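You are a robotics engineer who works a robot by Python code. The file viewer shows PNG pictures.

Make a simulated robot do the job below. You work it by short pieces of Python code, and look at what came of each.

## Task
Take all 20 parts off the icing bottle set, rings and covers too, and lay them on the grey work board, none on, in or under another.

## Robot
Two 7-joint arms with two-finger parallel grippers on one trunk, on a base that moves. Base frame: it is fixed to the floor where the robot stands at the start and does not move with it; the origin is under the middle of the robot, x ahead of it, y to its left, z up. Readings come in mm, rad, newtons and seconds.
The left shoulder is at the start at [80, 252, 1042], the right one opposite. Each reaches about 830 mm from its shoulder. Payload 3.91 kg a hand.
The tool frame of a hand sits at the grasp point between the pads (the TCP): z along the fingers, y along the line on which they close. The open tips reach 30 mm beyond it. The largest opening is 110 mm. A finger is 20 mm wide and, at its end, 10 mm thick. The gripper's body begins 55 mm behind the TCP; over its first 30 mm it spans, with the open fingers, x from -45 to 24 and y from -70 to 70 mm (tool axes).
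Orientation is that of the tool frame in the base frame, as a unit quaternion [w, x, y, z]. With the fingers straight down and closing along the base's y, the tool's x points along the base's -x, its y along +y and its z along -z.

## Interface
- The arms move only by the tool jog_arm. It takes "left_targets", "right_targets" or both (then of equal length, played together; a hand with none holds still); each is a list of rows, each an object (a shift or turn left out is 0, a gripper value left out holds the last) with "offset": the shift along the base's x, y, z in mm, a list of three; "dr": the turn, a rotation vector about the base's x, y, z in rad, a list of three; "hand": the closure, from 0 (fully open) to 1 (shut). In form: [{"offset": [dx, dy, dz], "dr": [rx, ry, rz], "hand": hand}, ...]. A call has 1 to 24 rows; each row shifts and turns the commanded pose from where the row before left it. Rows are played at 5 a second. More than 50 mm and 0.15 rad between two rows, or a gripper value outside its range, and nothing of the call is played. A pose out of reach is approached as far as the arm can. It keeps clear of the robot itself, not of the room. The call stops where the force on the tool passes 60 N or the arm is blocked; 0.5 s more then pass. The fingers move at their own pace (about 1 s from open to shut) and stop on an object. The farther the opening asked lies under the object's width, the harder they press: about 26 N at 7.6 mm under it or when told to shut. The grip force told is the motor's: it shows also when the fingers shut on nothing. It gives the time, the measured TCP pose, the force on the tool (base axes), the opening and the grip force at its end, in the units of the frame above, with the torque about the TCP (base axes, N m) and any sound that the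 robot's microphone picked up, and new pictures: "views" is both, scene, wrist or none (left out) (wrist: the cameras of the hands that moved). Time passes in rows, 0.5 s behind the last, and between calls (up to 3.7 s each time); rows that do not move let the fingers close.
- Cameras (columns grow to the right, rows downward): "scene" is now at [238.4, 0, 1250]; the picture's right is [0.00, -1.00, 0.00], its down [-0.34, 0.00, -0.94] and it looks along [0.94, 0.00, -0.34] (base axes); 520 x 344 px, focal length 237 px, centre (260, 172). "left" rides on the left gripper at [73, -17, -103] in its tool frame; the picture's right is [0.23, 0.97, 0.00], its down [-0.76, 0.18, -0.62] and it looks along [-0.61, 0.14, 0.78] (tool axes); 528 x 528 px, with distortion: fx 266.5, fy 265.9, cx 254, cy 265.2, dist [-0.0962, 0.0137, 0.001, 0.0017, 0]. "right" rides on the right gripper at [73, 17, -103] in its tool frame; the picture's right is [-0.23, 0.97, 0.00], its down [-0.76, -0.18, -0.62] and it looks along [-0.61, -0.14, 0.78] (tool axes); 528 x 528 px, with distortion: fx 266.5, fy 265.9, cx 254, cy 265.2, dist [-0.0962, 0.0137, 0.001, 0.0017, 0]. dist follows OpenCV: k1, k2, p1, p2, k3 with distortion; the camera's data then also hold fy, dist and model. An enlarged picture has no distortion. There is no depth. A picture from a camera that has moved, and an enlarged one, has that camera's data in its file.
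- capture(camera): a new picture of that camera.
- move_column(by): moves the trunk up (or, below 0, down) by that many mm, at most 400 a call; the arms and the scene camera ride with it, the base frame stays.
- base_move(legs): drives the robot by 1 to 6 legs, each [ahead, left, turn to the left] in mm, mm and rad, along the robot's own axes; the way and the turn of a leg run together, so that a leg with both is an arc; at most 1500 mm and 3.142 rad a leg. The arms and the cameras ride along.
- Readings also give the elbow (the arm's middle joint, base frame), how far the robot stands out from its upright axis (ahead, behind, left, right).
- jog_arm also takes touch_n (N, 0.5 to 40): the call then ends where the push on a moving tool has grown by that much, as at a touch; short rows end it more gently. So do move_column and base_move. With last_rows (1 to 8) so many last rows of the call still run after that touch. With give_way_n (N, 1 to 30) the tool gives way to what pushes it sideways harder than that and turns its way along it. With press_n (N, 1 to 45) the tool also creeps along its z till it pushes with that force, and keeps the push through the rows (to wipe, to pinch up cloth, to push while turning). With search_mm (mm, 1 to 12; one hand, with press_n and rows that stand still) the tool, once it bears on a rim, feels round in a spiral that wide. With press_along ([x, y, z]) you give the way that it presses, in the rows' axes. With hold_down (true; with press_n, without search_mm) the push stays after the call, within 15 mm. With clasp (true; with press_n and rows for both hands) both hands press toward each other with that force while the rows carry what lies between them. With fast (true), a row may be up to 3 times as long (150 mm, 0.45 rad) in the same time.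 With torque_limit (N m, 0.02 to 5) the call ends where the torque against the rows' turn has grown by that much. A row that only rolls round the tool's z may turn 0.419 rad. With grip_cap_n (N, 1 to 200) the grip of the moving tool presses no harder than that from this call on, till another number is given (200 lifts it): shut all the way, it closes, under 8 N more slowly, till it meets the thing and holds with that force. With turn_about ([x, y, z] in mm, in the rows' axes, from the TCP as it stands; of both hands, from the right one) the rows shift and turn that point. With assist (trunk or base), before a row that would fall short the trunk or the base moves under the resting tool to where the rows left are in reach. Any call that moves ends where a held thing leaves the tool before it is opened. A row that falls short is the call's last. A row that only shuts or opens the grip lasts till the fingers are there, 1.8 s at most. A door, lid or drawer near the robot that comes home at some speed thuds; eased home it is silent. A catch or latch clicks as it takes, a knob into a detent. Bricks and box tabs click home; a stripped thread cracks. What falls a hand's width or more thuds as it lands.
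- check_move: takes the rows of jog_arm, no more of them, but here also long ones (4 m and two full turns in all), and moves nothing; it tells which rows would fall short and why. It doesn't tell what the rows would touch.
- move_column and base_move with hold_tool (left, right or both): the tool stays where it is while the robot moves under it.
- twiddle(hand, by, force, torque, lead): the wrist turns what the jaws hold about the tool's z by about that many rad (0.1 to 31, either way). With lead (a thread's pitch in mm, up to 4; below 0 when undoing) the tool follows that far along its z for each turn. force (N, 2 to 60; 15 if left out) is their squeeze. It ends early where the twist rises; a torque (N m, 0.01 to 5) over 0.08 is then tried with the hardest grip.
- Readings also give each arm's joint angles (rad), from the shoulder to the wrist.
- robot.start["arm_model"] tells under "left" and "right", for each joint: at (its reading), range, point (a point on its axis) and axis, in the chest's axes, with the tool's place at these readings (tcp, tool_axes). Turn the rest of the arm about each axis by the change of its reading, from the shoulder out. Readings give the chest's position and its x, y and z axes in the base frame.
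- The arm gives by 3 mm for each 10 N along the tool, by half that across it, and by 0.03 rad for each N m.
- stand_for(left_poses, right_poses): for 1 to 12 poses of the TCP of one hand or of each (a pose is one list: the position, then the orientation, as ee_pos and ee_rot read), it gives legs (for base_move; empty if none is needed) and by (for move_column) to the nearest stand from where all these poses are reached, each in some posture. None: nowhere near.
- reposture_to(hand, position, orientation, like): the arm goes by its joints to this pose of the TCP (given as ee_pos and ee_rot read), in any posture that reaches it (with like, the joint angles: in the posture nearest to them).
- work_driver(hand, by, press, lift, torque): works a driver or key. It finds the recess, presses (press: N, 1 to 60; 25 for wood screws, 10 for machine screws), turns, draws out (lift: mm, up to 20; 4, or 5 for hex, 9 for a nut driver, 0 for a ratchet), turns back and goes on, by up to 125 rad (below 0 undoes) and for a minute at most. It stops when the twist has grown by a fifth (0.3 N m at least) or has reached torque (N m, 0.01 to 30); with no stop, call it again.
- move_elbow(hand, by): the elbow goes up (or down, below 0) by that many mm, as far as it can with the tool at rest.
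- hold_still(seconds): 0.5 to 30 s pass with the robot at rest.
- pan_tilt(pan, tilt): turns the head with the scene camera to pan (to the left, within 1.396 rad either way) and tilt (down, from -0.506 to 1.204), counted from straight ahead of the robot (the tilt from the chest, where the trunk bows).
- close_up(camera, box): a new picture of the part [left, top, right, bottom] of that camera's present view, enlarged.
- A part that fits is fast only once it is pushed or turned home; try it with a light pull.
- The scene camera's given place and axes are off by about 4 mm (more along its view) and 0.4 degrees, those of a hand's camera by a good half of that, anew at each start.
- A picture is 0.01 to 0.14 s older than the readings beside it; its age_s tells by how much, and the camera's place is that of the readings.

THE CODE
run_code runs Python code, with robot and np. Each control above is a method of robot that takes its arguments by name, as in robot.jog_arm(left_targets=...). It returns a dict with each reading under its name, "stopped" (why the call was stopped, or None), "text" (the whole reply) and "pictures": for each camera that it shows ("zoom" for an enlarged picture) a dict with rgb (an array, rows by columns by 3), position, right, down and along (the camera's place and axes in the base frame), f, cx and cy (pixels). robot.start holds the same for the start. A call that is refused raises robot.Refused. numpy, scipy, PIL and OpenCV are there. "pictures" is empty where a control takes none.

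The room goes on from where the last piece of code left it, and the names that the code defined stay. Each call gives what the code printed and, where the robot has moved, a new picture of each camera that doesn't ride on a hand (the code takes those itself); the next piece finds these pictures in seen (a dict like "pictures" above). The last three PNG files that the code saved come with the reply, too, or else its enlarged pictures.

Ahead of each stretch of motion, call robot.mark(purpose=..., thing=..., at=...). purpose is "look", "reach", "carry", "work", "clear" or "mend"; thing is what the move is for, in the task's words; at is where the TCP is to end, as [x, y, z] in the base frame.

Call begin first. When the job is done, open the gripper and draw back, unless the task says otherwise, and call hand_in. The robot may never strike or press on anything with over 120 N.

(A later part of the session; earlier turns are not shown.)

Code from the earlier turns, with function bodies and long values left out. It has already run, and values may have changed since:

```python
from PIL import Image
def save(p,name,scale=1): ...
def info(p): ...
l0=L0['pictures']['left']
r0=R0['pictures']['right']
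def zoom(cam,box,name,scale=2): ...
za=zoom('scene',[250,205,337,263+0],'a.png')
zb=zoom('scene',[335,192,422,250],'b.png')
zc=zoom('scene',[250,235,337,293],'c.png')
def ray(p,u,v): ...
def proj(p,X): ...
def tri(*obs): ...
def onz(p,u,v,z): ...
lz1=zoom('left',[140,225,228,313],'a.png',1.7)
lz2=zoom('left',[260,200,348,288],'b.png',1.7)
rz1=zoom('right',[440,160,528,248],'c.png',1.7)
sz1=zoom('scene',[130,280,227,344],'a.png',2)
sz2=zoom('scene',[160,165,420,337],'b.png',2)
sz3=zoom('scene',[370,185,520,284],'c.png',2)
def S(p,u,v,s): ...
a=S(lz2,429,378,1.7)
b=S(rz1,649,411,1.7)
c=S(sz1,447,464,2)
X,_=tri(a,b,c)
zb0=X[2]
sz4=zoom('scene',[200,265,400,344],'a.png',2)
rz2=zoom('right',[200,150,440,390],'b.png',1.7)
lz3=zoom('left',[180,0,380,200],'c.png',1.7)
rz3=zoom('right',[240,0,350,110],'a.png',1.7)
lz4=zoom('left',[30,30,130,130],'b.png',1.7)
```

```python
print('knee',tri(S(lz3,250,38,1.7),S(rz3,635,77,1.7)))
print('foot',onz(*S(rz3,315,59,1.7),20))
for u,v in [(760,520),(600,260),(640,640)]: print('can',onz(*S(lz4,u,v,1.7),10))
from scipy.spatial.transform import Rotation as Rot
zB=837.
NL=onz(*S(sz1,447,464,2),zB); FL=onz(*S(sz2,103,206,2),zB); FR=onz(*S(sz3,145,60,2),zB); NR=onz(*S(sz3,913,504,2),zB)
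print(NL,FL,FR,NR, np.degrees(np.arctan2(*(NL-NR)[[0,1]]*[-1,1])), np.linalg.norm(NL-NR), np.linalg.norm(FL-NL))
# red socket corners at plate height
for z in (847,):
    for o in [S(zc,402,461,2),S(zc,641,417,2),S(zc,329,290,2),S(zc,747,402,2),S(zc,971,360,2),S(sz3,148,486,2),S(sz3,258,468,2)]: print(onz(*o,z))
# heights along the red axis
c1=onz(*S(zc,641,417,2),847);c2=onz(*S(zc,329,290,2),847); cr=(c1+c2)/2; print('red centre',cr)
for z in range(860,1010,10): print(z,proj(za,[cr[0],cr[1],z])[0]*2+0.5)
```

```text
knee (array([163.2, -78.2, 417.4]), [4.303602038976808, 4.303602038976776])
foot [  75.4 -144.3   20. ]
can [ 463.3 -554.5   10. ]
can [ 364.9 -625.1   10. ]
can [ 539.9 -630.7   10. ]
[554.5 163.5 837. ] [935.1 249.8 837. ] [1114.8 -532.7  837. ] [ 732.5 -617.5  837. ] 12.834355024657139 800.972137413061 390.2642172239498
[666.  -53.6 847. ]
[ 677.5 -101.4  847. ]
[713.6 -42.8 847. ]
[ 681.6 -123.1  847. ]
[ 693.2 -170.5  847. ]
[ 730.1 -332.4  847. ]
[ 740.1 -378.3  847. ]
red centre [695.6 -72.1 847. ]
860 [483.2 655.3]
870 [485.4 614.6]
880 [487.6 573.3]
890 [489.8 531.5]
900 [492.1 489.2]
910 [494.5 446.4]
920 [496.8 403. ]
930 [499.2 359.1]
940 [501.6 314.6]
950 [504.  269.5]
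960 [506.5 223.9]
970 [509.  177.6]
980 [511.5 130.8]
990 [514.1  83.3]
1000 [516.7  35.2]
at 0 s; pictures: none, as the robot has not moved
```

```python
th=np.radians(12.85)
Vd=np.array([np.cos(th),np.sin(th),0]); Ud=np.array([np.sin(th),-np.cos(th),0])
def T(u,v,z): p=NL+u*Ud+v*Vd; return np.array([p[0],p[1],z])
def UV(p): d=np.array(p)-NL; return np.array([d@Ud,d@Vd,p[2]])
R_down=Rot.from_quat([0,1,0,0])
def Rz(a): return Rot.from_rotvec([0,0,a])
def q_of(R): x,y,z,w=R.as_quat(); return [float(w),float(x),float(y),float(z)]
def R_of(q): return Rot.from_quat([q[1],q[2],q[3],q[0]])
def pose(p,R): return [float(x) for x in p]+q_of(R)
Rw=Rz(th)*R_down
print(UV(cr))
LP=[pose(T(u,v,z),Rw) for u,v,z in [(261,85,1070),(404,85,1070),(404,85,940),(50,40,868),(50,300,868),(170,300,868),(170,40,868)]]
RP=[pose(T(800-u,v,z),Rw) for u,v,z in [(261,85,1070),(404,85,1070),(404,85,940),(50,40,868),(50,300,868),(170,300,868),(170,40,868)]]
r=robot.stand_for(left_poses=LP,right_poses=RP); print(r['text'])
AM=robot.start['arm_model']
def fk_chest(side,q):
    m=AM[side]; R=np.eye(3); t=np.zeros(3); pts=[]; axs=[]
    for i in range(7):
        p=R@np.array(m['point'][i])+t; a=R@np.array(m['axis'][i]); a/=np.linalg.norm(a)
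        pts.append(p); axs.append(a)
        Ri=Rot.from_rotvec(a*(q[i]-m['at'][i])).as_matrix()
        R=Ri@R; t=Ri@(t-p)+p
    return R@np.array(m['tcp'])+t, R@np.array(m['tool_axes']).T, np.array(pts), np.array(axs)
for s in ('left','right'):
    p,R,pts,axs=fk_chest(s,np.zeros(7)); print(s,p,'\n',R,'\n',pts,'\n',axs)
```

```text
[261.1  85.1 847. ]
legs: [[450.0, -225.0, 0.0], [0.0, 0.0, 0.262]]
by: 200.0
left [  20.1  251.9 -830.1] 
 [[-1. -0. -0.]
 [-0.  1.  0.]
 [ 0.  0. -1.]] 
 [[  20.   182.     0. ]
 [  20.   252.     0. ]
 [  20.   252.   -99.8]
 [  50.   252.  -332.8]
 [  20.1  252.  -431.1]
 [  20.1  252.  -640.1]
 [  20.1  252.  -695.1]] 
 [[ 0. -1.  0.]
 [ 1.  0. -0.]
 [ 0.  0.  1.]
 [-0. -1. -0.]
 [ 0. -0.  1.]
 [ 0. -1. -0.]
 [ 0. -0.  1.]]
right [  19.8 -251.9 -829.9] 
 [[-1.  0. -0.]
 [ 0.  1.  0.]
 [ 0.  0. -1.]] 
 [[  20.  -182.     0. ]
 [  20.  -252.     0. ]
 [  20.  -252.   -99.8]
 [  50.  -252.  -332.8]
 [  20.  -252.  -431. ]
 [  19.8 -251.9 -639.9]
 [  19.7 -251.9 -694.9]] 
 [[ 0. -1.  0.]
 [-1.  0.  0.]
 [-0.  0. -1.]
 [-0. -1.  0.]
 [-0.  0. -1.]
 [-0. -1. -0.]
 [-0.  0. -1.]]
at 0 s; pictures: scene
```

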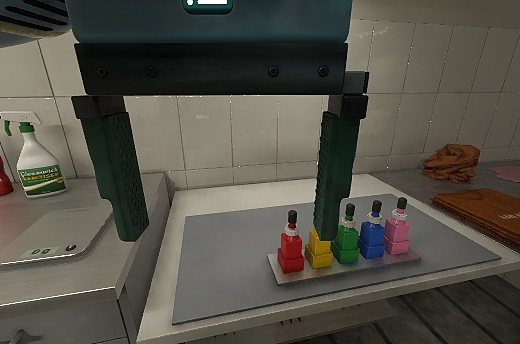

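```python
from scipy.optimize import least_squares
def chest_of(r): return np.array(r['chest position'],float), np.array(r['chest axes'],float).T
def fk(side,q,ch):
    p,R,pts,axs=fk_chest(side,q); c,C=ch
    return C@p+c, C@R, pts@C.T+c
def ik(side,p,R,ch,q0,wq=0.0,qref=None):
    rg=np.array(AM[side]['range']); Rm=R.as_matrix(); mid=rg.mean(1); half=(rg[:,1]-rg[:,0])/2
    def f(q):
        pp,RR,_=fk(side,q,ch)
        e=[(pp-p),300*Rot.from_matrix(RR@Rm.T).as_rotvec(), 3*((q-mid)/half)**3]
        return np.concatenate(e)
    s=least_squares(f,np.clip(q0,rg[:,0]+1e-3,rg[:,1]-1e-3),bounds=(rg[:,0],rg[:,1]),max_nfev=60)
    pp,RR,pts=fk(side,s.x,ch)
    return s.x,np.linalg.norm(s.fun[:6]),np.min(np.minimum(s.x-rg[:,0],rg[:,1]-s.x)),pts[3]
np.set_printoptions(precision=2,suppress=True,linewidth=160)
for by in (100,200):
    f=(210-by)/210; a=0.583*f
    ch=(np.array([63*f,0,1054+by]),Rot.from_rotvec([0,a,0]).as_matrix())
    for d in (330,400):
        print('by',by,'d',d)
        for p in [(d,143,1070),(d,0,1070),(d,0,940),(d-40,350,868),(d+200,350,868),(d+200,230,868),(d-40,230,868)]:
            q,e,m,el=ik('left',np.array(p),R_down,ch,np.array([0.8,1.0,-0.8,1.5,0.8,-1.2,0]))
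            print('  ',p,q,round(e,1),round(m,2),el.round())
```

```text
by 100 d 330
   (330, 143, 1070) [ 2.26  0.72 -1.58  2.29  1.96 -1.57  1.57] 0.0 0.22 [ 301.  450. 1249.]
   (330, 0, 1070) [ 2.26  0.26 -1.57  2.02  1.95 -1.5   1.75] 0.0 0.49 [ 358.  307. 1271.]
   (330, 0, 940) [ 2.    0.23 -1.74  2.08  1.61 -1.39  1.84] 0.0 0.43 [ 381.  300. 1183.]
   (290, 350, 868) [ 1.07  1.5  -1.12  2.46  1.27 -1.39  0.97] 0.1 0.06 [  96.  582. 1121.]
   (530, 350, 868) [ 1.68  0.95 -1.56  1.57  1.46 -1.43  0.63] 0.0 0.58 [ 267.  504. 1106.]
   (530, 230, 868) [ 1.73  0.72 -1.63  1.61  1.45 -1.42  0.9 ] 0.0 0.59 [ 319.  450. 1107.]
   (290, 230, 868) [ 1.6   1.07 -1.67  2.51  1.22 -1.48  1.46] 0.5 0.0 [ 230.  530. 1095.]
by 100 d 400
   (400, 143, 1070) [ 2.24  0.68 -1.64  2.06  1.9  -1.59  1.37] 0.0 0.42 [ 312.  438. 1246.]
   (400, 0, 1070) [ 2.23  0.25 -1.62  1.81  1.91 -1.54  1.54] 0.0 0.47 [ 362.  306. 1261.]
   (400, 0, 940) [ 1.97  0.25 -1.72  1.87  1.62 -1.42  1.61] 0.0 0.59 [ 381.  305. 1175.]
   (360, 350, 868) [ 1.43  1.34 -1.4   2.23  1.33 -1.43  0.9 ] 0.0 0.28 [ 149.  569. 1108.]
   (600, 350, 868) [ 1.7   0.74 -1.54  1.19  1.48 -1.44  0.45] 0.0 0.57 [ 313.  455. 1102.]
   (600, 230, 868) [ 1.73  0.55 -1.59  1.24  1.48 -1.43  0.69] 0.0 0.57 [ 347.  402. 1103.]
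   (360, 230, 868) [ 1.67  1.   -1.65  2.28  1.31 -1.45  1.3 ] 0.0 0.23 [ 252.  516. 1103.]
by 200 d 330
   (330, 143, 1070) [ 1.79  0.71 -1.75  2.27  1.65 -1.43  1.54] 0.0 0.25 [ 291.  447. 1300.]
   (330, 0, 1070) [ 1.8   0.24 -1.74  2.    1.7  -1.38  1.73] 0.0 0.51 [ 348.  303. 1314.]
   (330, 0, 940) [ 1.43  0.24 -1.79  1.92  1.33 -1.39  1.72] 0.0 0.59 [ 348.  302. 1192.]
   (290, 350, 868) [ 0.67  1.31 -1.24  2.2   1.04 -1.25  0.94] 0.0 0.32 [  99.  566. 1168.]
   (530, 350, 868) [ 1.15  0.78 -1.43  1.26  1.32 -1.31  0.5 ] 0.0 0.7 [ 257.  465. 1146.]
   (530, 230, 868) [ 1.2   0.59 -1.51  1.31  1.29 -1.33  0.75] 0.0 0.68 [ 294.  411. 1140.]
   (290, 230, 868) [ 0.96  0.99 -1.56  2.25  0.96 -1.39  1.31] 0.0 0.27 [ 190.  513. 1129.]
by 200 d 400
   (400, 143, 1070) [ 1.76  0.66 -1.74  2.02  1.66 -1.45  1.34] 0.0 0.5 [ 301.  433. 1294.]
   (400, 0, 1070) [ 1.76  0.24 -1.73  1.76  1.7  -1.42  1.5 ] 0.0 0.59 [ 350.  302. 1302.]
   (400, 0, 940) [ 1.42  0.23 -1.74  1.69  1.37 -1.39  1.5 ] 0.0 0.62 [ 348.  298. 1191.]
   (360, 350, 868) [ 0.89  1.18 -1.35  1.98  1.14 -1.28  0.84] 0.0 0.53 [ 145.  548. 1158.]
   (600, 350, 868) [ 1.19  0.52 -1.35  0.76  1.31 -1.33  0.23] 0.0 0.68 [ 305.  390. 1139.]
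   (600, 230, 868) [ 1.21  0.36 -1.42  0.83  1.3  -1.34  0.48] 0.0 0.67 [ 323.  342. 1137.]
   (360, 230, 868) [ 1.07  0.9  -1.56  2.03  1.09 -1.36  1.18] 0.0 0.49 [ 221.  494. 1137.]
at 0 s; pictures: none, as the robot has not moved
```

```python
def brief(r,keys=None):
    print('t',r.get('t'),'stopped:',r.get('stopped'))
    for s in ('left','right'):
        if s+'_ee_pos' in r:
            print(' ',s,r[s+'_ee_pos'],r[s+'_ee_rot'],'F',r[s+'_ft_force'],'M',r[s+'_ft_torque'],'w',r[s+'_width'],'g',r[s+'_gripper_force'],'q',r[s+'_joint angles'])
    known=('left_','right_','t:','trunk','robot x','stands','chest','head')
    for ln in r['text'].split('\n'):
        if not ln.startswith(known): print('  >',ln)
robot.mark(purpose='reach',thing='icing bottle set',at=[float(x) for x in T(261,85,1100)])
r=robot.move_column(by=150,hold_tool='both'); print(r['text']); last=r
```

```text
t: 2.9
left_ee_pos: [365.1, 20.5, 1191.8]
left_ee_rot: [-0.001, 0.0, 1.0, 0.0]
left_ft_force: [-0.3, -0.8, 0.8]
left_ft_torque: [-0.01, -0.03, -0.01]
left_width: 110.3
left_gripper_force: 0.2
left_joint angles: [2.304, 0.304, -1.417, 1.841, -1.14, 1.719, -1.541]
left_elbow: [344.4, 319.1, 1323.5]
right_ee_pos: [321.6, -288.5, 1182.1]
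right_ee_rot: [-0.001, 0.0, 1.0, 0.0]
right_ft_force: [0.0, -0.4, -0.4]
right_ft_torque: [0.02, 0.01, -0.01]
right_width: 109.8
right_gripper_force: 0.0
right_joint angles: [0.239, 2.292, 0.471, 2.253, 2.318, -1.342, 0.812]
right_elbow: [95.5, -495.6, 1420.4]
trunk travel left (down, up): [-454.0, 60.0]
robot x, y, heading: [-1.4, -3.1, -0.002]
stands out: [432.0, 280.0, 381.0, 572.0]
chest position: [26.5, -1.2, 1203.6]
chest axes: [[0.9395, 0.0, -0.3425], [0.0, 1.0, 0.0], [0.3425, 0.0, 0.9395]]
head pan, tilt: [0.0, 0.351]
at 3 s; pictures: scene
```

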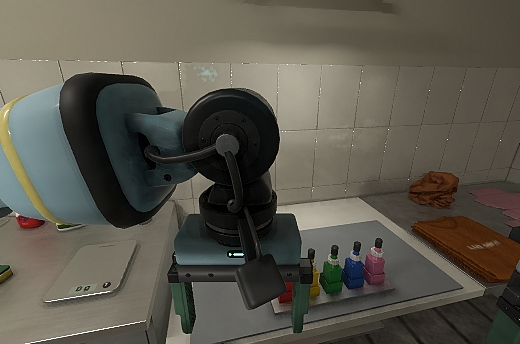

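```python
s1=seen['scene']; info(s1)
s1z=zoom('scene',[310,232,400,292],'a.png',2)
x0,y0,h0=last['robot x, y, heading']
goal=T(395,-305,0); dth=th-h0
d=Rz(-h0).apply(goal-np.array([x0,y0,0]))[:2]
Vm=np.array([[np.sin(dth),-(1-np.cos(dth))],[1-np.cos(dth),np.sin(dth)]])/dth
al=np.linalg.solve(Vm,d); print(goal,al,dth)
r=robot.base_move(legs=[[float(al[0]),float(al[1]),float(dth)]]); print(r['text']); last=r
info(r['pictures']['scene'])
```

```text
{'position': [175.5, 0.0, 1415.9], 'right': [0.0, -1.0, 0.0], 'down': [-0.3431, 0.0, -0.9393], 'along': [0.9393, 0.0, -0.3431], 'f': 237.0, 'cx': 260.0, 'cy': 172.0, 'age_s': 0.041} (344, 520, 3)
[ 345.02 -289.44    0.  ] [ 313.19 -323.68] 0.22627480888127136
t: 6.5
left_ee_pos: [695.2, -176.9, 1192.1]
left_ee_rot: [0.0, -0.114, 0.993, -0.001]
left_ft_force: [-0.5, -1.2, -0.5]
left_ft_torque: [0.01, -0.05, 0.01]
left_width: 110.3
left_gripper_force: 0.1
left_joint angles: [2.306, 0.304, -1.415, 1.841, -1.14, 1.719, -1.541]
left_elbow: [610.0, 111.8, 1322.6]
right_ee_pos: [723.1, -488.3, 1182.7]
right_ee_rot: [0.0, -0.114, 0.993, -0.001]
right_ft_force: [0.4, 0.3, -0.1]
right_ft_torque: [-0.02, 0.0, 0.01]
right_width: 109.8
right_gripper_force: 0.0
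right_joint angles: [0.241, 2.292, 0.471, 2.253, 2.318, -1.344, 0.812]
right_elbow: [552.3, -740.3, 1422.0]
trunk travel left (down, up): [-454.0, 61.0]
robot x, y, heading: [345.0, -283.2, 0.227]
stands out: [431.0, 280.0, 382.0, 572.0]
chest position: [368.9, -273.4, 1205.1]
chest axes: [[0.9154, 0.2125, -0.3418], [-0.2262, 0.9741, -0.0004], [0.3329, 0.0776, 0.9398]]
head pan, tilt: [0.0, 0.349]
{'position': [514.8, -241.1, 1416.0], 'right': [0.2263, -0.9741, 0.0004], 'down': [-0.3334, -0.0778, -0.9396], 'along': [0.9152, 0.2125, -0.3424], 'f': 237.0, 'cx': 260.0, 'cy': 172.0, 'age_s': 0.041} (344, 520, 3)
at 6 s; pictures: scene, a.png
```

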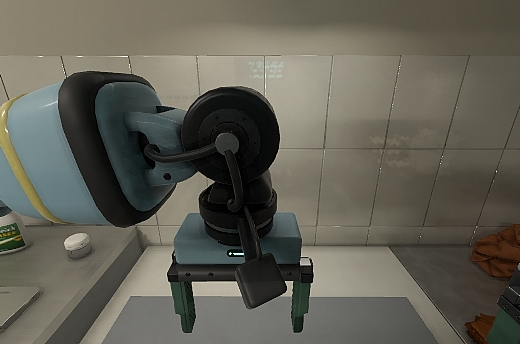

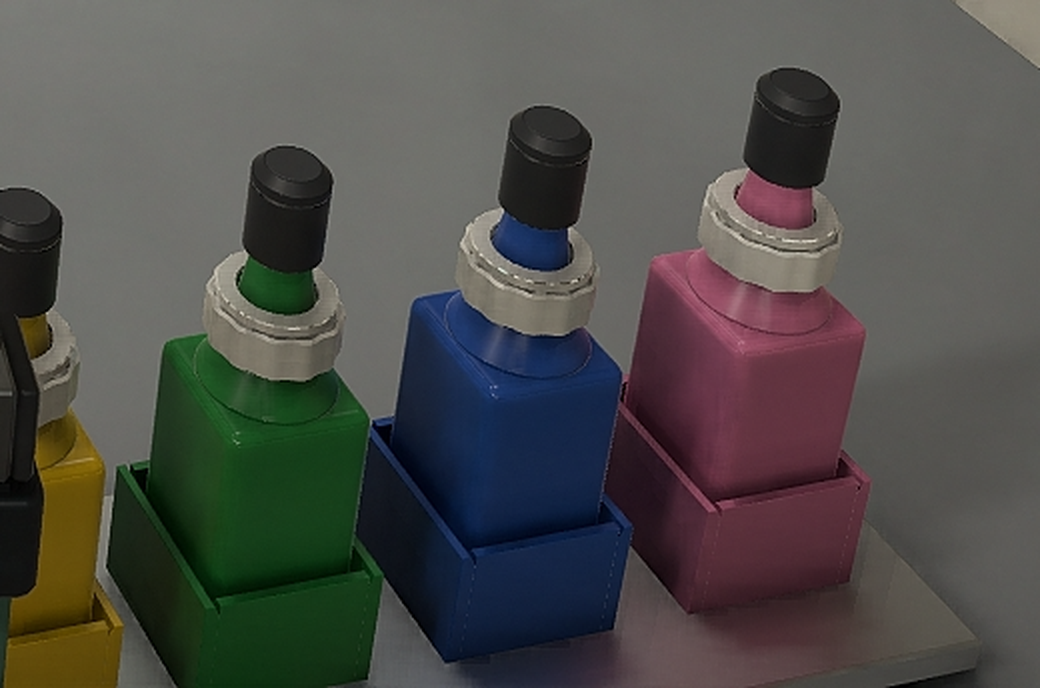

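```python
robot.mark(purpose='look',thing='icing bottle set',at=[float(x) for x in last['left_ee_pos']])
r=robot.pan_tilt(pan=0.0,tilt=1.1); brief(r); last=r
s2=r['pictures']['scene']; info(s2)
l2=robot.capture(camera='left')['pictures']['left']; r2=robot.capture(camera='right')['pictures']['right']
save(l2,'a.png',1.7); save(r2,'b.png',1.7); save(s2,'c.png',2)
```

```text
t 8.0 stopped: None
  left [696.4, -177.5, 1191.0] [0.0, -0.114, 0.993, 0.0] F [-0.3, -0.9, -0.4] M [0.0, 0.0, 0.03] w 110.3 g 0.1 q [2.306, 0.304, -1.415, 1.841, -1.14, 1.719, -1.541]
  right [723.8, -488.4, 1182.1] [0.0, -0.114, 0.993, -0.001] F [-0.7, 0.6, 0.1] M [0.01, -0.05, 0.03] w 109.8 g 0.1 q [0.241, 2.292, 0.471, 2.253, 2.318, -1.344, 0.812]
{'position': [486.0, -248.6, 1353.7], 'right': [0.2263, -0.9741, 0.0], 'down': [-0.8683, -0.2017, -0.4532], 'along': [0.4414, 0.1025, -0.8914], 'f': 237.0, 'cx': 260.0, 'cy': 172.0, 'age_s': 0.042} (344, 520, 3)
at 8 s; pictures: scene, a.png, b.png, c.png
```

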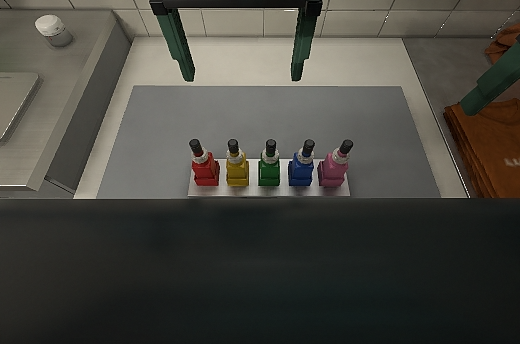

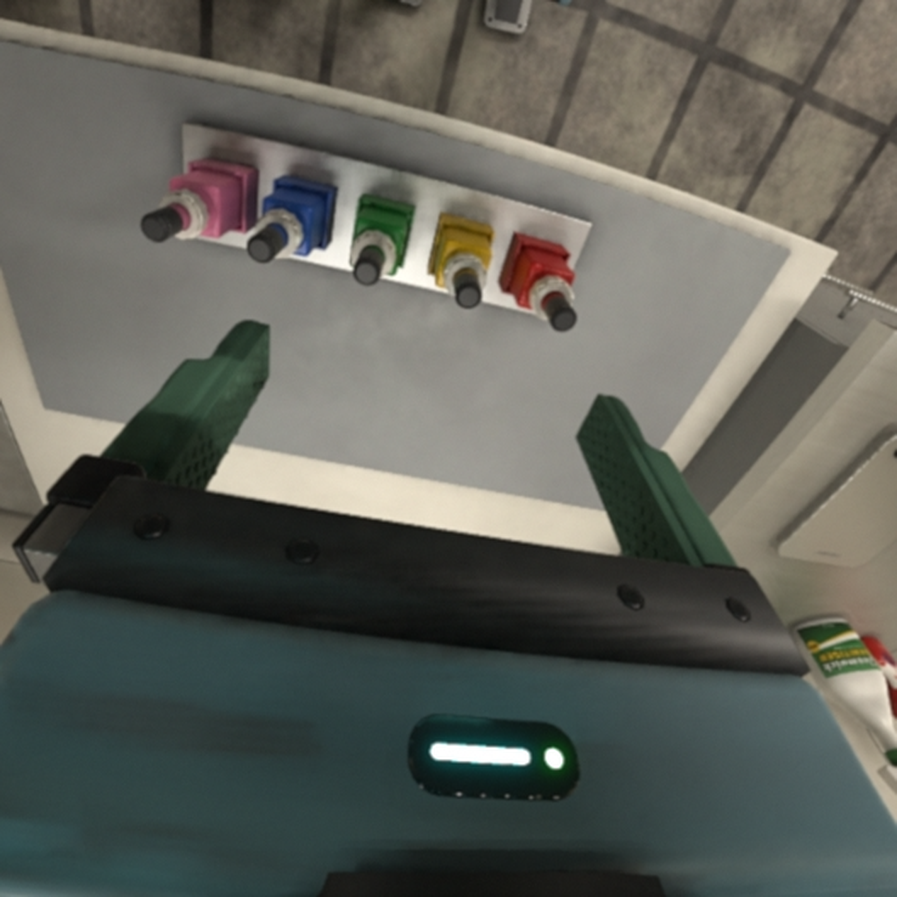

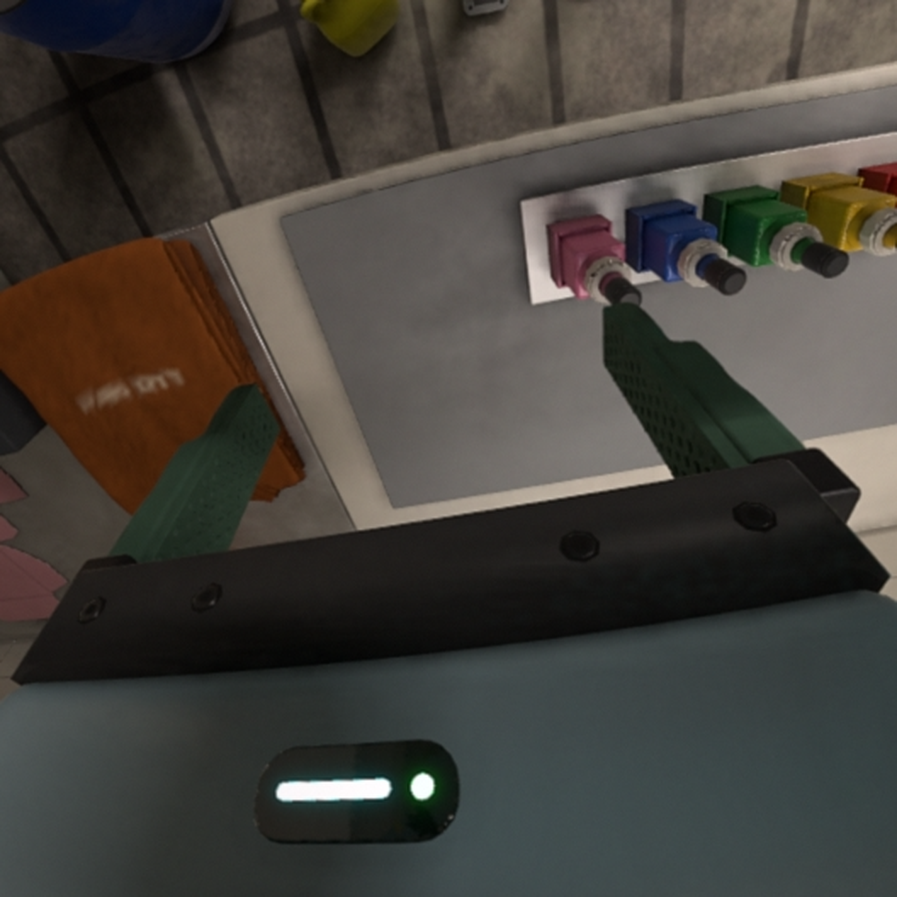

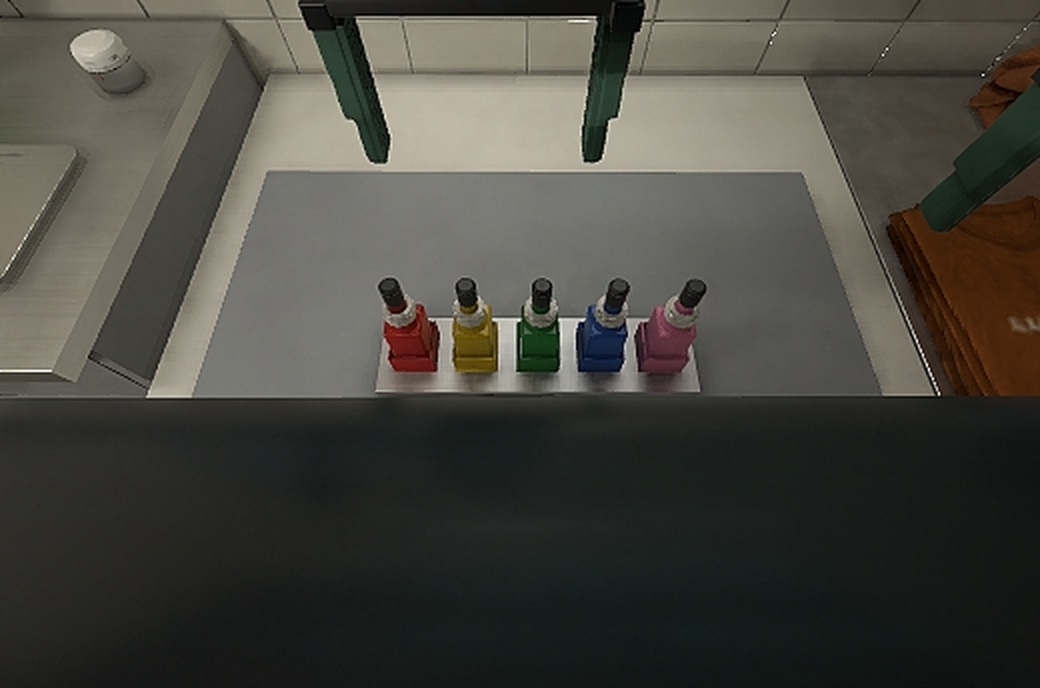

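```python
lA=zoom('left',[70,70,240,240],'a.png',2)
lB=zoom('left',[195,90,365,260],'b.png',2)
rA=zoom('right',[305,60,528,283],'c.png',2)
```

```text
at 8 s; pictures: a.png, b.png, c.png
```

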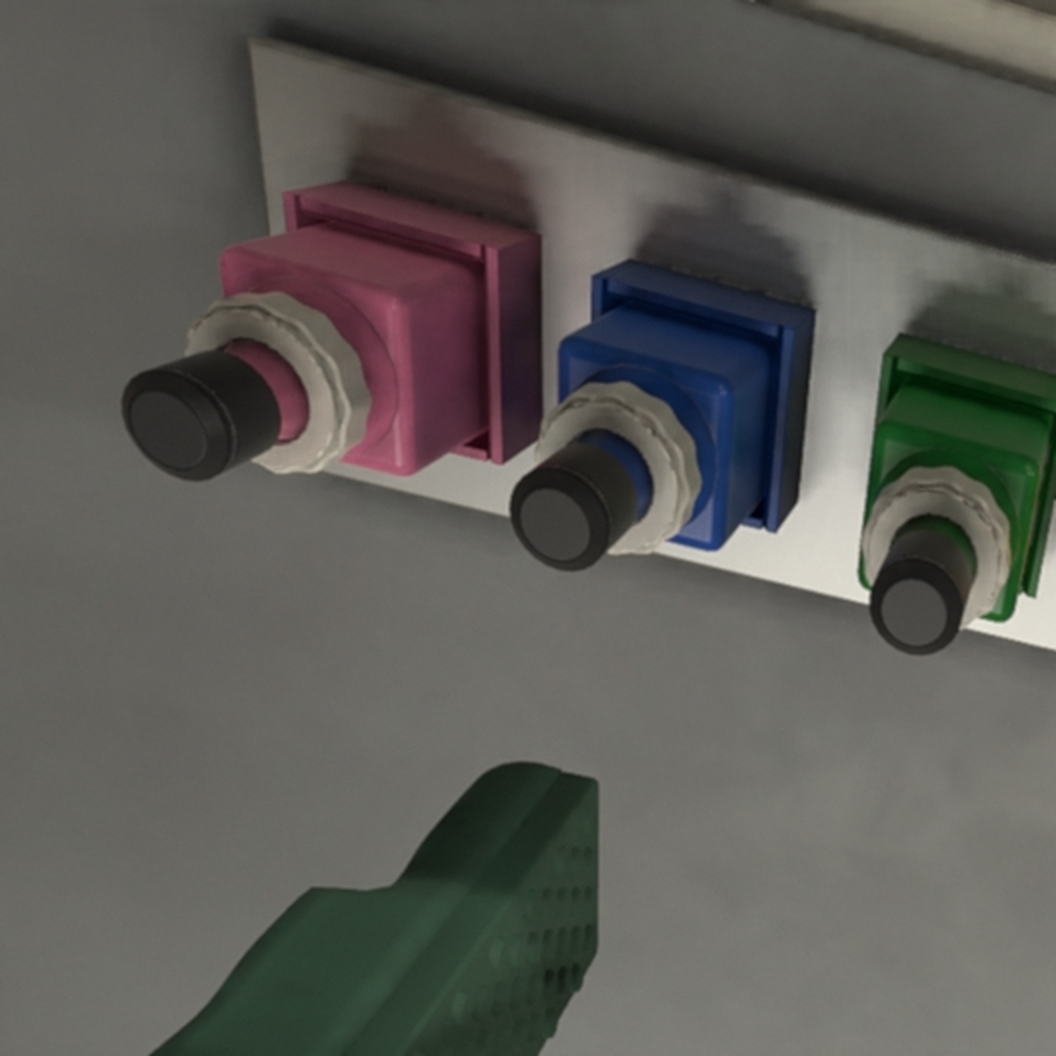

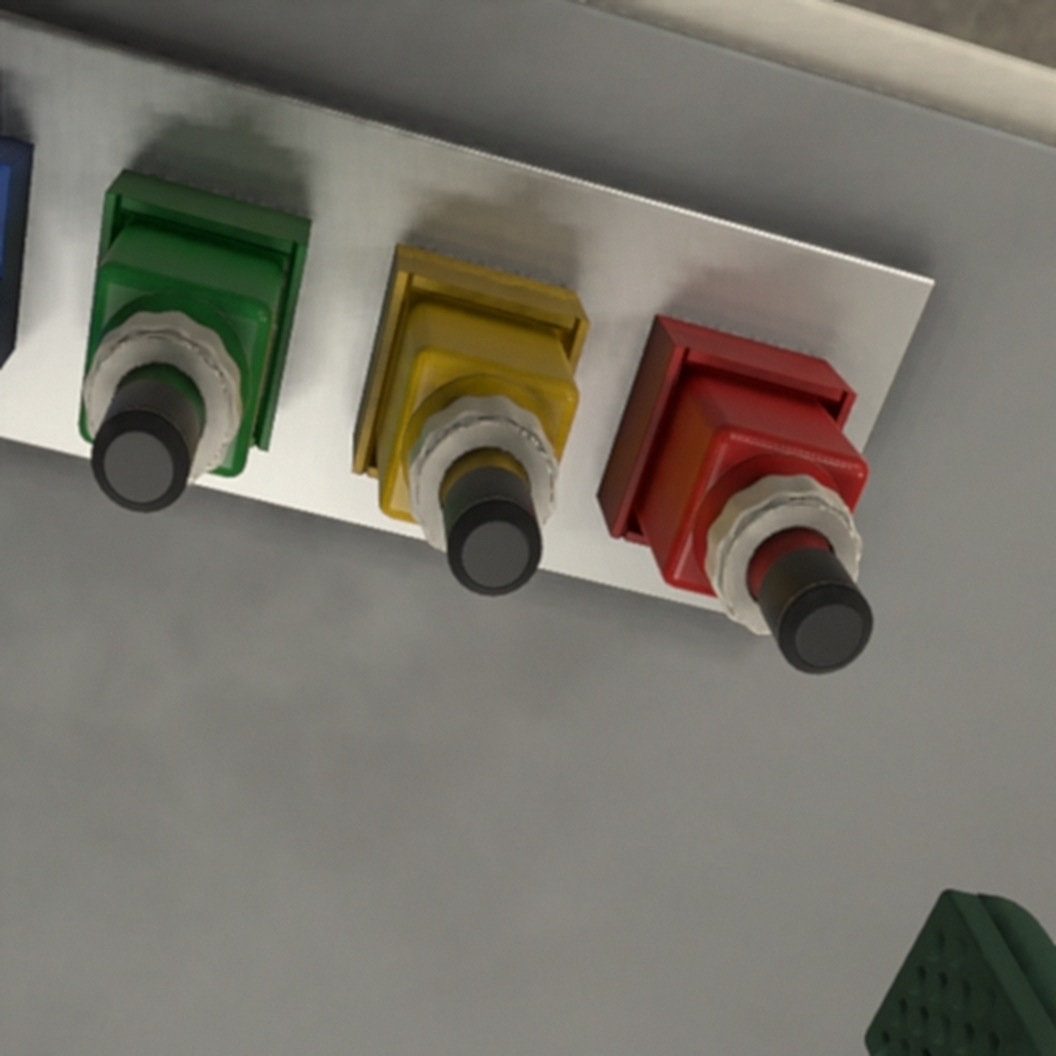

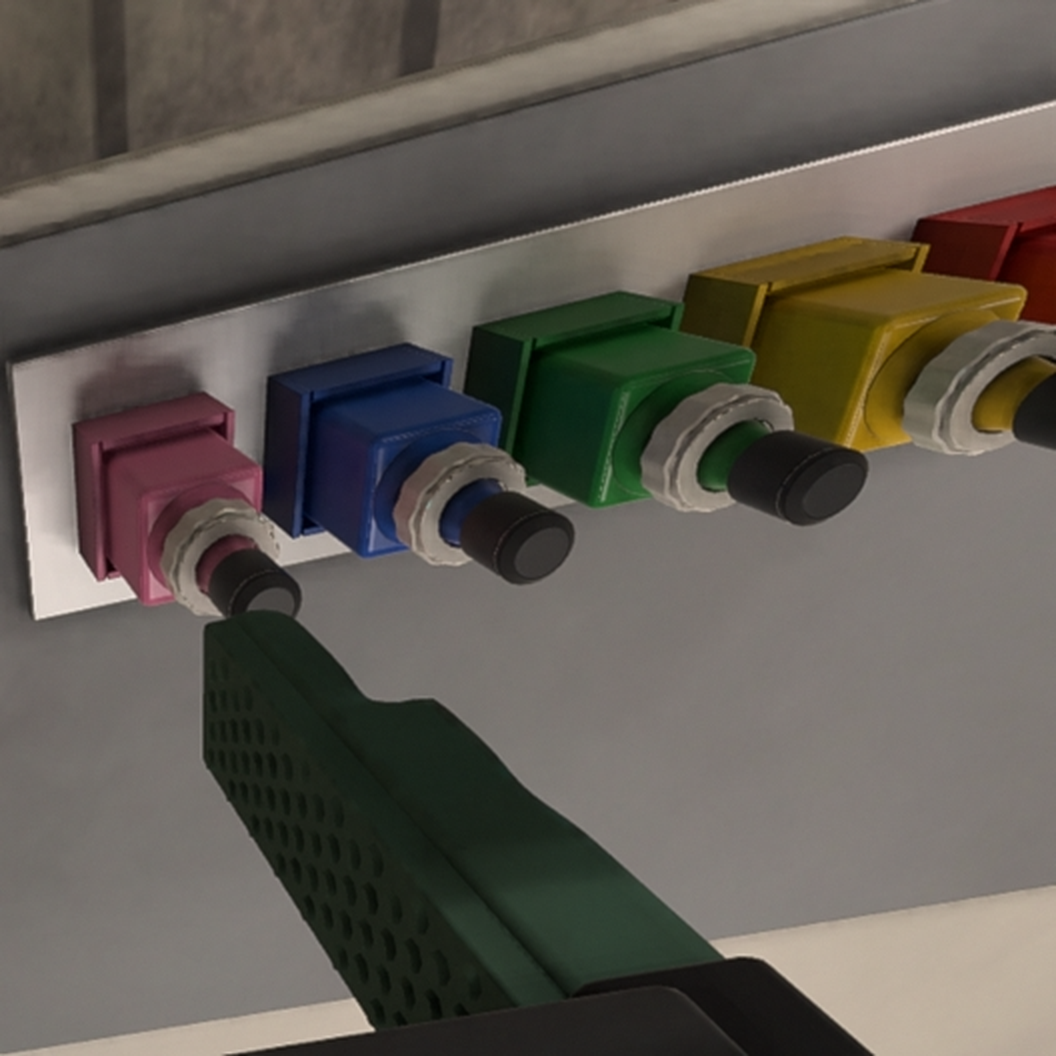

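```python
sA=zoom('scene',[180,130,285,200],'a.png',2)
sB=zoom('scene',[255,130,360,200],'b.png',2)
```

```text
at 8 s; pictures: a.png, b.png
```

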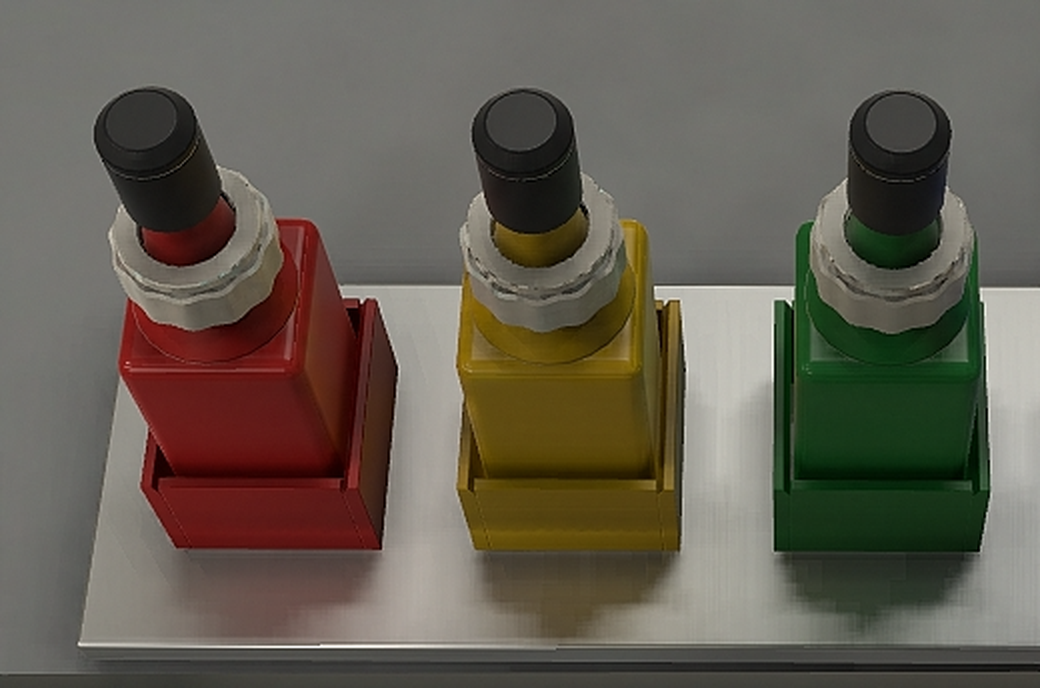

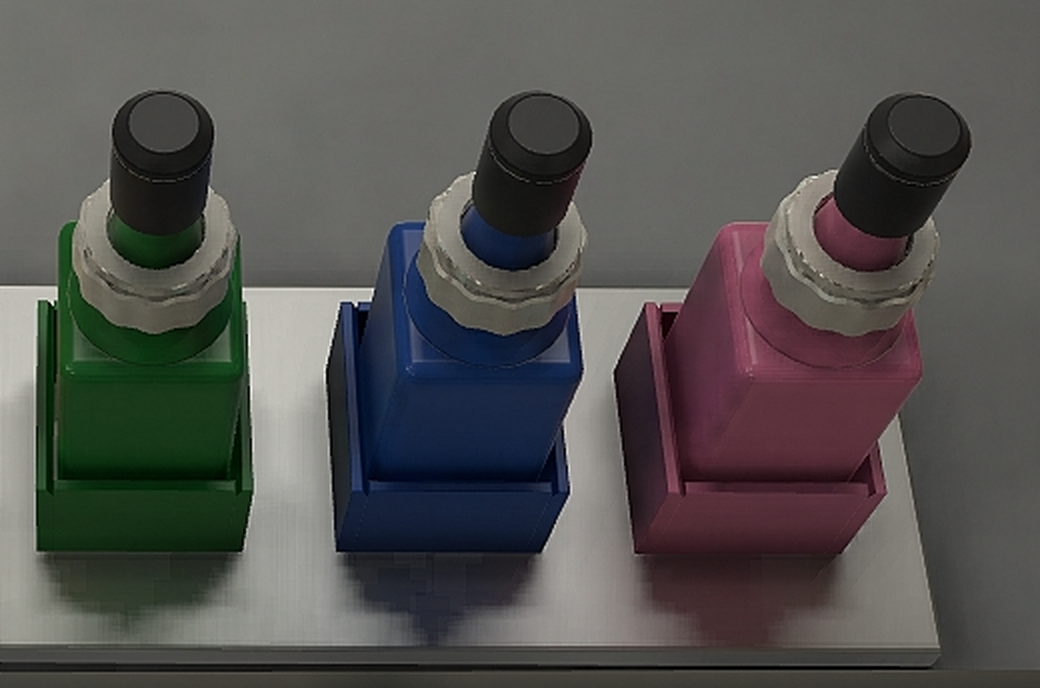

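```python
obs={
'red':   {'l':S(lB,827,635,2),'s':S(sA,141,120,2)},
'yellow':{'l':S(lB,495,554,2),'s':S(sA,522,121,2)},
'green': {'l':S(lB,138,467,2),'l2':S(lA,914,612,2),'s':S(sA,901,122,2),'r':S(rA,834,487,2)},
'blue':  {'l':S(lA,554,524,2),'s':S(sB,544,123,2),'r':S(rA,542,552,2)},
'pink':  {'l':S(lA,168,429,2),'s':S(sB,924,125,2)},
'plNR':  {'l':S(lA,250,40,2),'s':S(sB,941,649,2),'r':S(rA,12,363,2)},
'plNL':  {'l':S(lB,934,281,2),'s':S(sA,79,644,2)},
'sockG': {'l':S(lB,311,219,2),'s':S(sA,775,551,2),'r':S(rA,622,293,2)},
}
for n,o in obs.items():
    X,e=tri(*o.values()); print(n,X,UV(X),np.round(e,1))
    if 'r' in o:
        X,e=tri(o['l'],o['r']); print('    l+r',X,UV(X),np.round(e,1))
print(tri(obs['green']['s'],S(zb,192,152,2),S(s1z,291,164,2)))
print(tri(obs['blue']['s'],S(zb,510,114,2),S(s1z,551,124,2)))
print(tri(obs['red']['s'],S(za,511,79,2)))
for n in ['red','yellow','green','blue','pink']:
    print(n,[ (k,UV(onz(*o,990))) for k,o in obs[n].items()])
```

```text
red [699.91 -72.23 988.02] [262.16  89.31 988.02] [1.1 1.1]
yellow [ 715.91 -141.72  987.6 ] [333.47  89.45 987.6 ] [1.5 1.5]
green [ 729.01 -211.28  988.63] [404.2   86.76 988.63] [2.4 2.3 2.5 5.9]
    l+r [ 727.83 -210.32  986.08] [403.    85.82 986.08] [4. 4.]
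blue [ 744.78 -281.52  987.73] [476.19  86.51 987.73] [2.8 2.6 4.6]
    l+r [ 744.63 -280.52  984.62] [475.18  86.58 984.62] [3.4 3.4]
pink [ 764.61 -351.89  985.05] [549.2   90.2  985.05] [1.2 1.2]
plNR [ 723.16 -406.95  839.01] [593.67  37.54 839.01] [3.1 3.9 6.5]
    l+r [ 722.38 -407.63  832.73] [594.16  36.62 832.73] [4.4 4.4]
plNL [642.09 -39.99 843.27] [217.87  40.11 843.27] [1.3 1.3]
sockG [ 699.03 -193.98  844.64] [380.67  61.37 844.64] [3.2 2.4 4.8]
    l+r [ 698.59 -192.08  839.84] [378.72  61.37 839.84] [3.6 3.6]
(array([ 732.26, -212.33,  988.32]), [0.862911065442508, 0.21068018210375053, 0.81364170228945])
(array([ 747.64, -282.09,  988.83]), [0.6316282482898652, 0.26831804517316626, 0.6115188123588935])
(array([700.39, -72.72, 987.67]), [0.5999533710040115, 0.599953371004093])
red [('l', array([261.75,  88.98, 990.  ])), ('s', array([263.99,  87.51, 990.  ]))]
yellow [('l', array([332.35,  88.85, 990.  ])), ('s', array([335.3 ,  87.57, 990.  ]))]
green [('l', array([403.33,  88.74, 990.  ])), ('l2', array([403.28,  88.58, 990.  ])), ('s', array([406.21,  87.63, 990.  ])), ('r', array([406.88,  79.71, 990.  ]))]
blue [('l', array([474.36,  88.42, 990.  ])), ('s', array([477.27,  87.68, 990.  ])), ('r', array([478.69,  80.41, 990.  ]))]
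pink [('l', array([545.24,  88.15, 990.  ])), ('s', array([548.26,  87.52, 990.  ]))]
at 8 s; pictures: none, as the robot has not moved
```

```python
from PIL import ImageDraw
def toolpose(r,s): return np.array(r[s+'_ee_pos'],float), R_of(r[s+'_ee_rot'])
def overlay(p,lines,name,scale=2,pts=()):
    im=Image.fromarray(p['rgb'].astype(np.uint8)); im=im.resize((int(im.width*scale),int(im.height*scale)),Image.LANCZOS)
    dr=ImageDraw.Draw(im)
    for ln in lines:
        uv=(proj(p,ln)+0.5)*scale-0.5; dr.line([tuple(x) for x in uv],fill=(255,0,255),width=1)
    for X in pts:
        u,v=(proj(p,X)[0]+0.5)*scale-0.5; dr.line([(u-6,v),(u+6,v)],fill=(0,255,255)); dr.line([(u,v-6),(u,v+6)],fill=(0,255,255))
    im.save(name); return im
def finger_lines(r,s):
    p,R=toolpose(r,s); w=r[s+'_width']/2; out=[]
    for sg in (1,-1):
        out.append([p+R.apply(x) for x in [(10,sg*w,-30),(10,sg*w,30),(-10,sg*w,30),(-10,sg*w,-30)]])
    return out
def bright(p,g=0.55):
    q=dict(p); q['rgb']=(255*(p['rgb']/255.)**g).astype(np.uint8); return q
fl1=robot.close_up(camera='left',box=[85,175,195,285])['pictures']['zoom']
fl2=robot.close_up(camera='left',box=[320,215,430,325])['pictures']['zoom']
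overlay(bright(fl1),finger_lines(last,'left'),'a.png'); overlay(bright(fl2),finger_lines(last,'left'),'b.png');
```

```text
at 8 s; pictures: a.png, b.png
```

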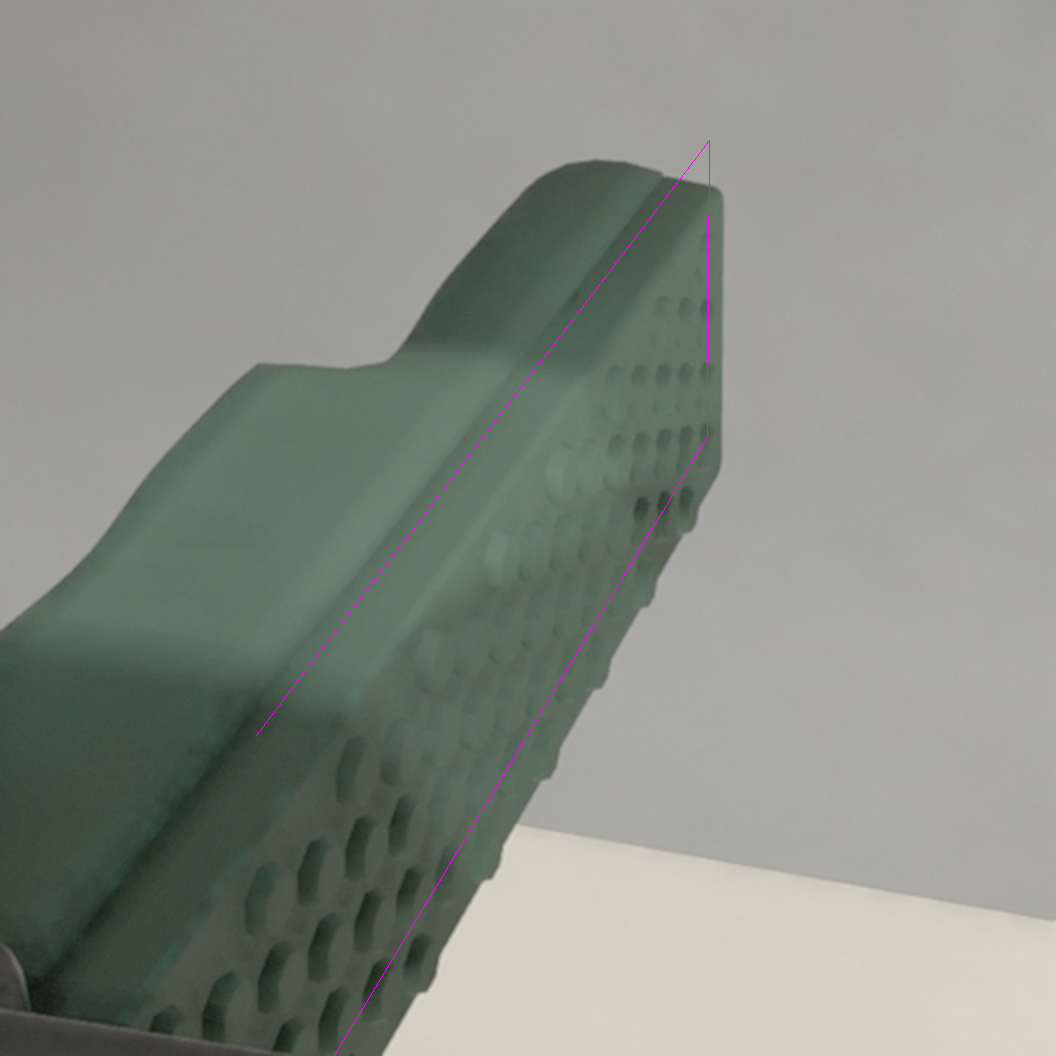

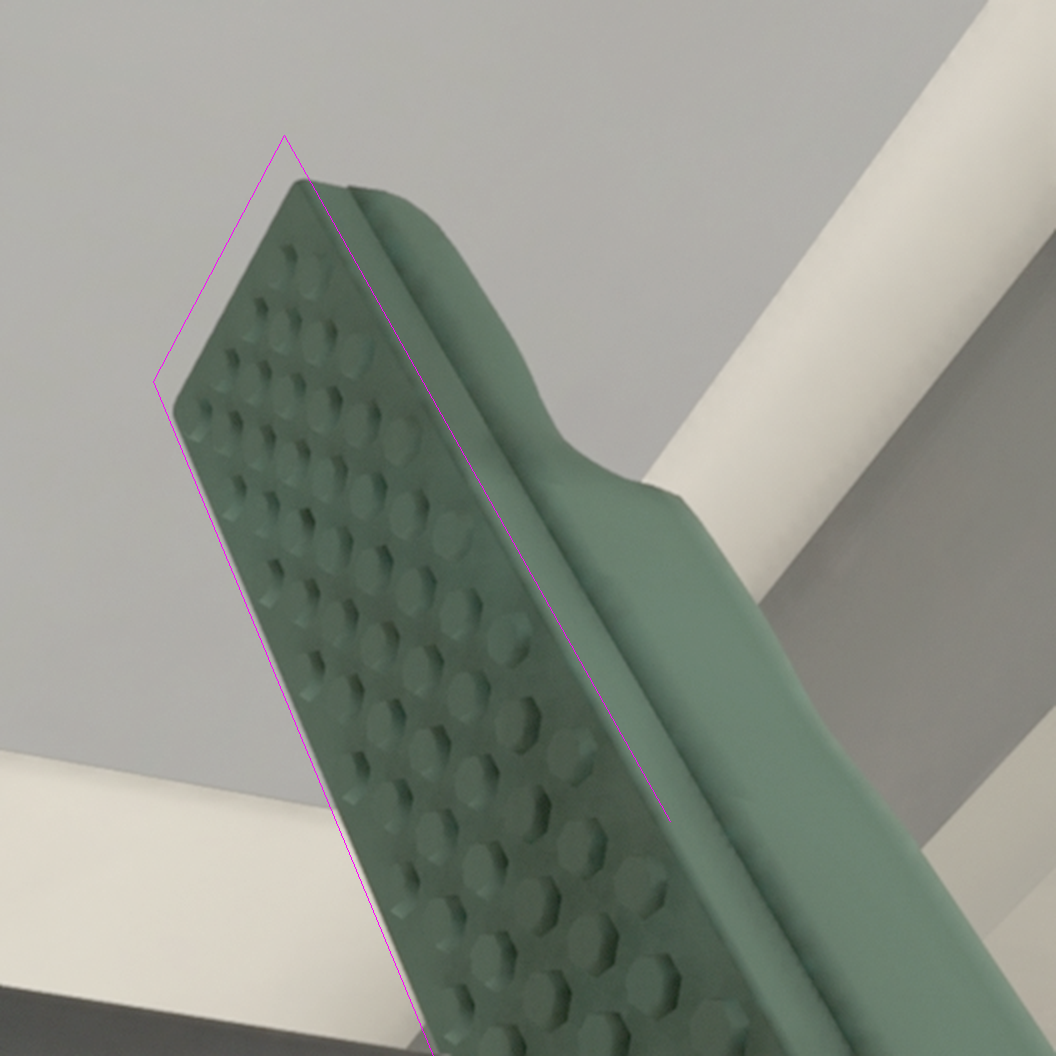

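```python
fr1=robot.close_up(camera='right',box=[75,210,185,320])['pictures']['zoom']
fr2=robot.close_up(camera='right',box=[335,160,445,270])['pictures']['zoom']
overlay(bright(fr1),finger_lines(last,'right'),'a.png'); overlay(bright(fr2),finger_lines(last,'right'),'b.png');
rest2=last
```

```text
at 8 s; pictures: a.png, b.png
```

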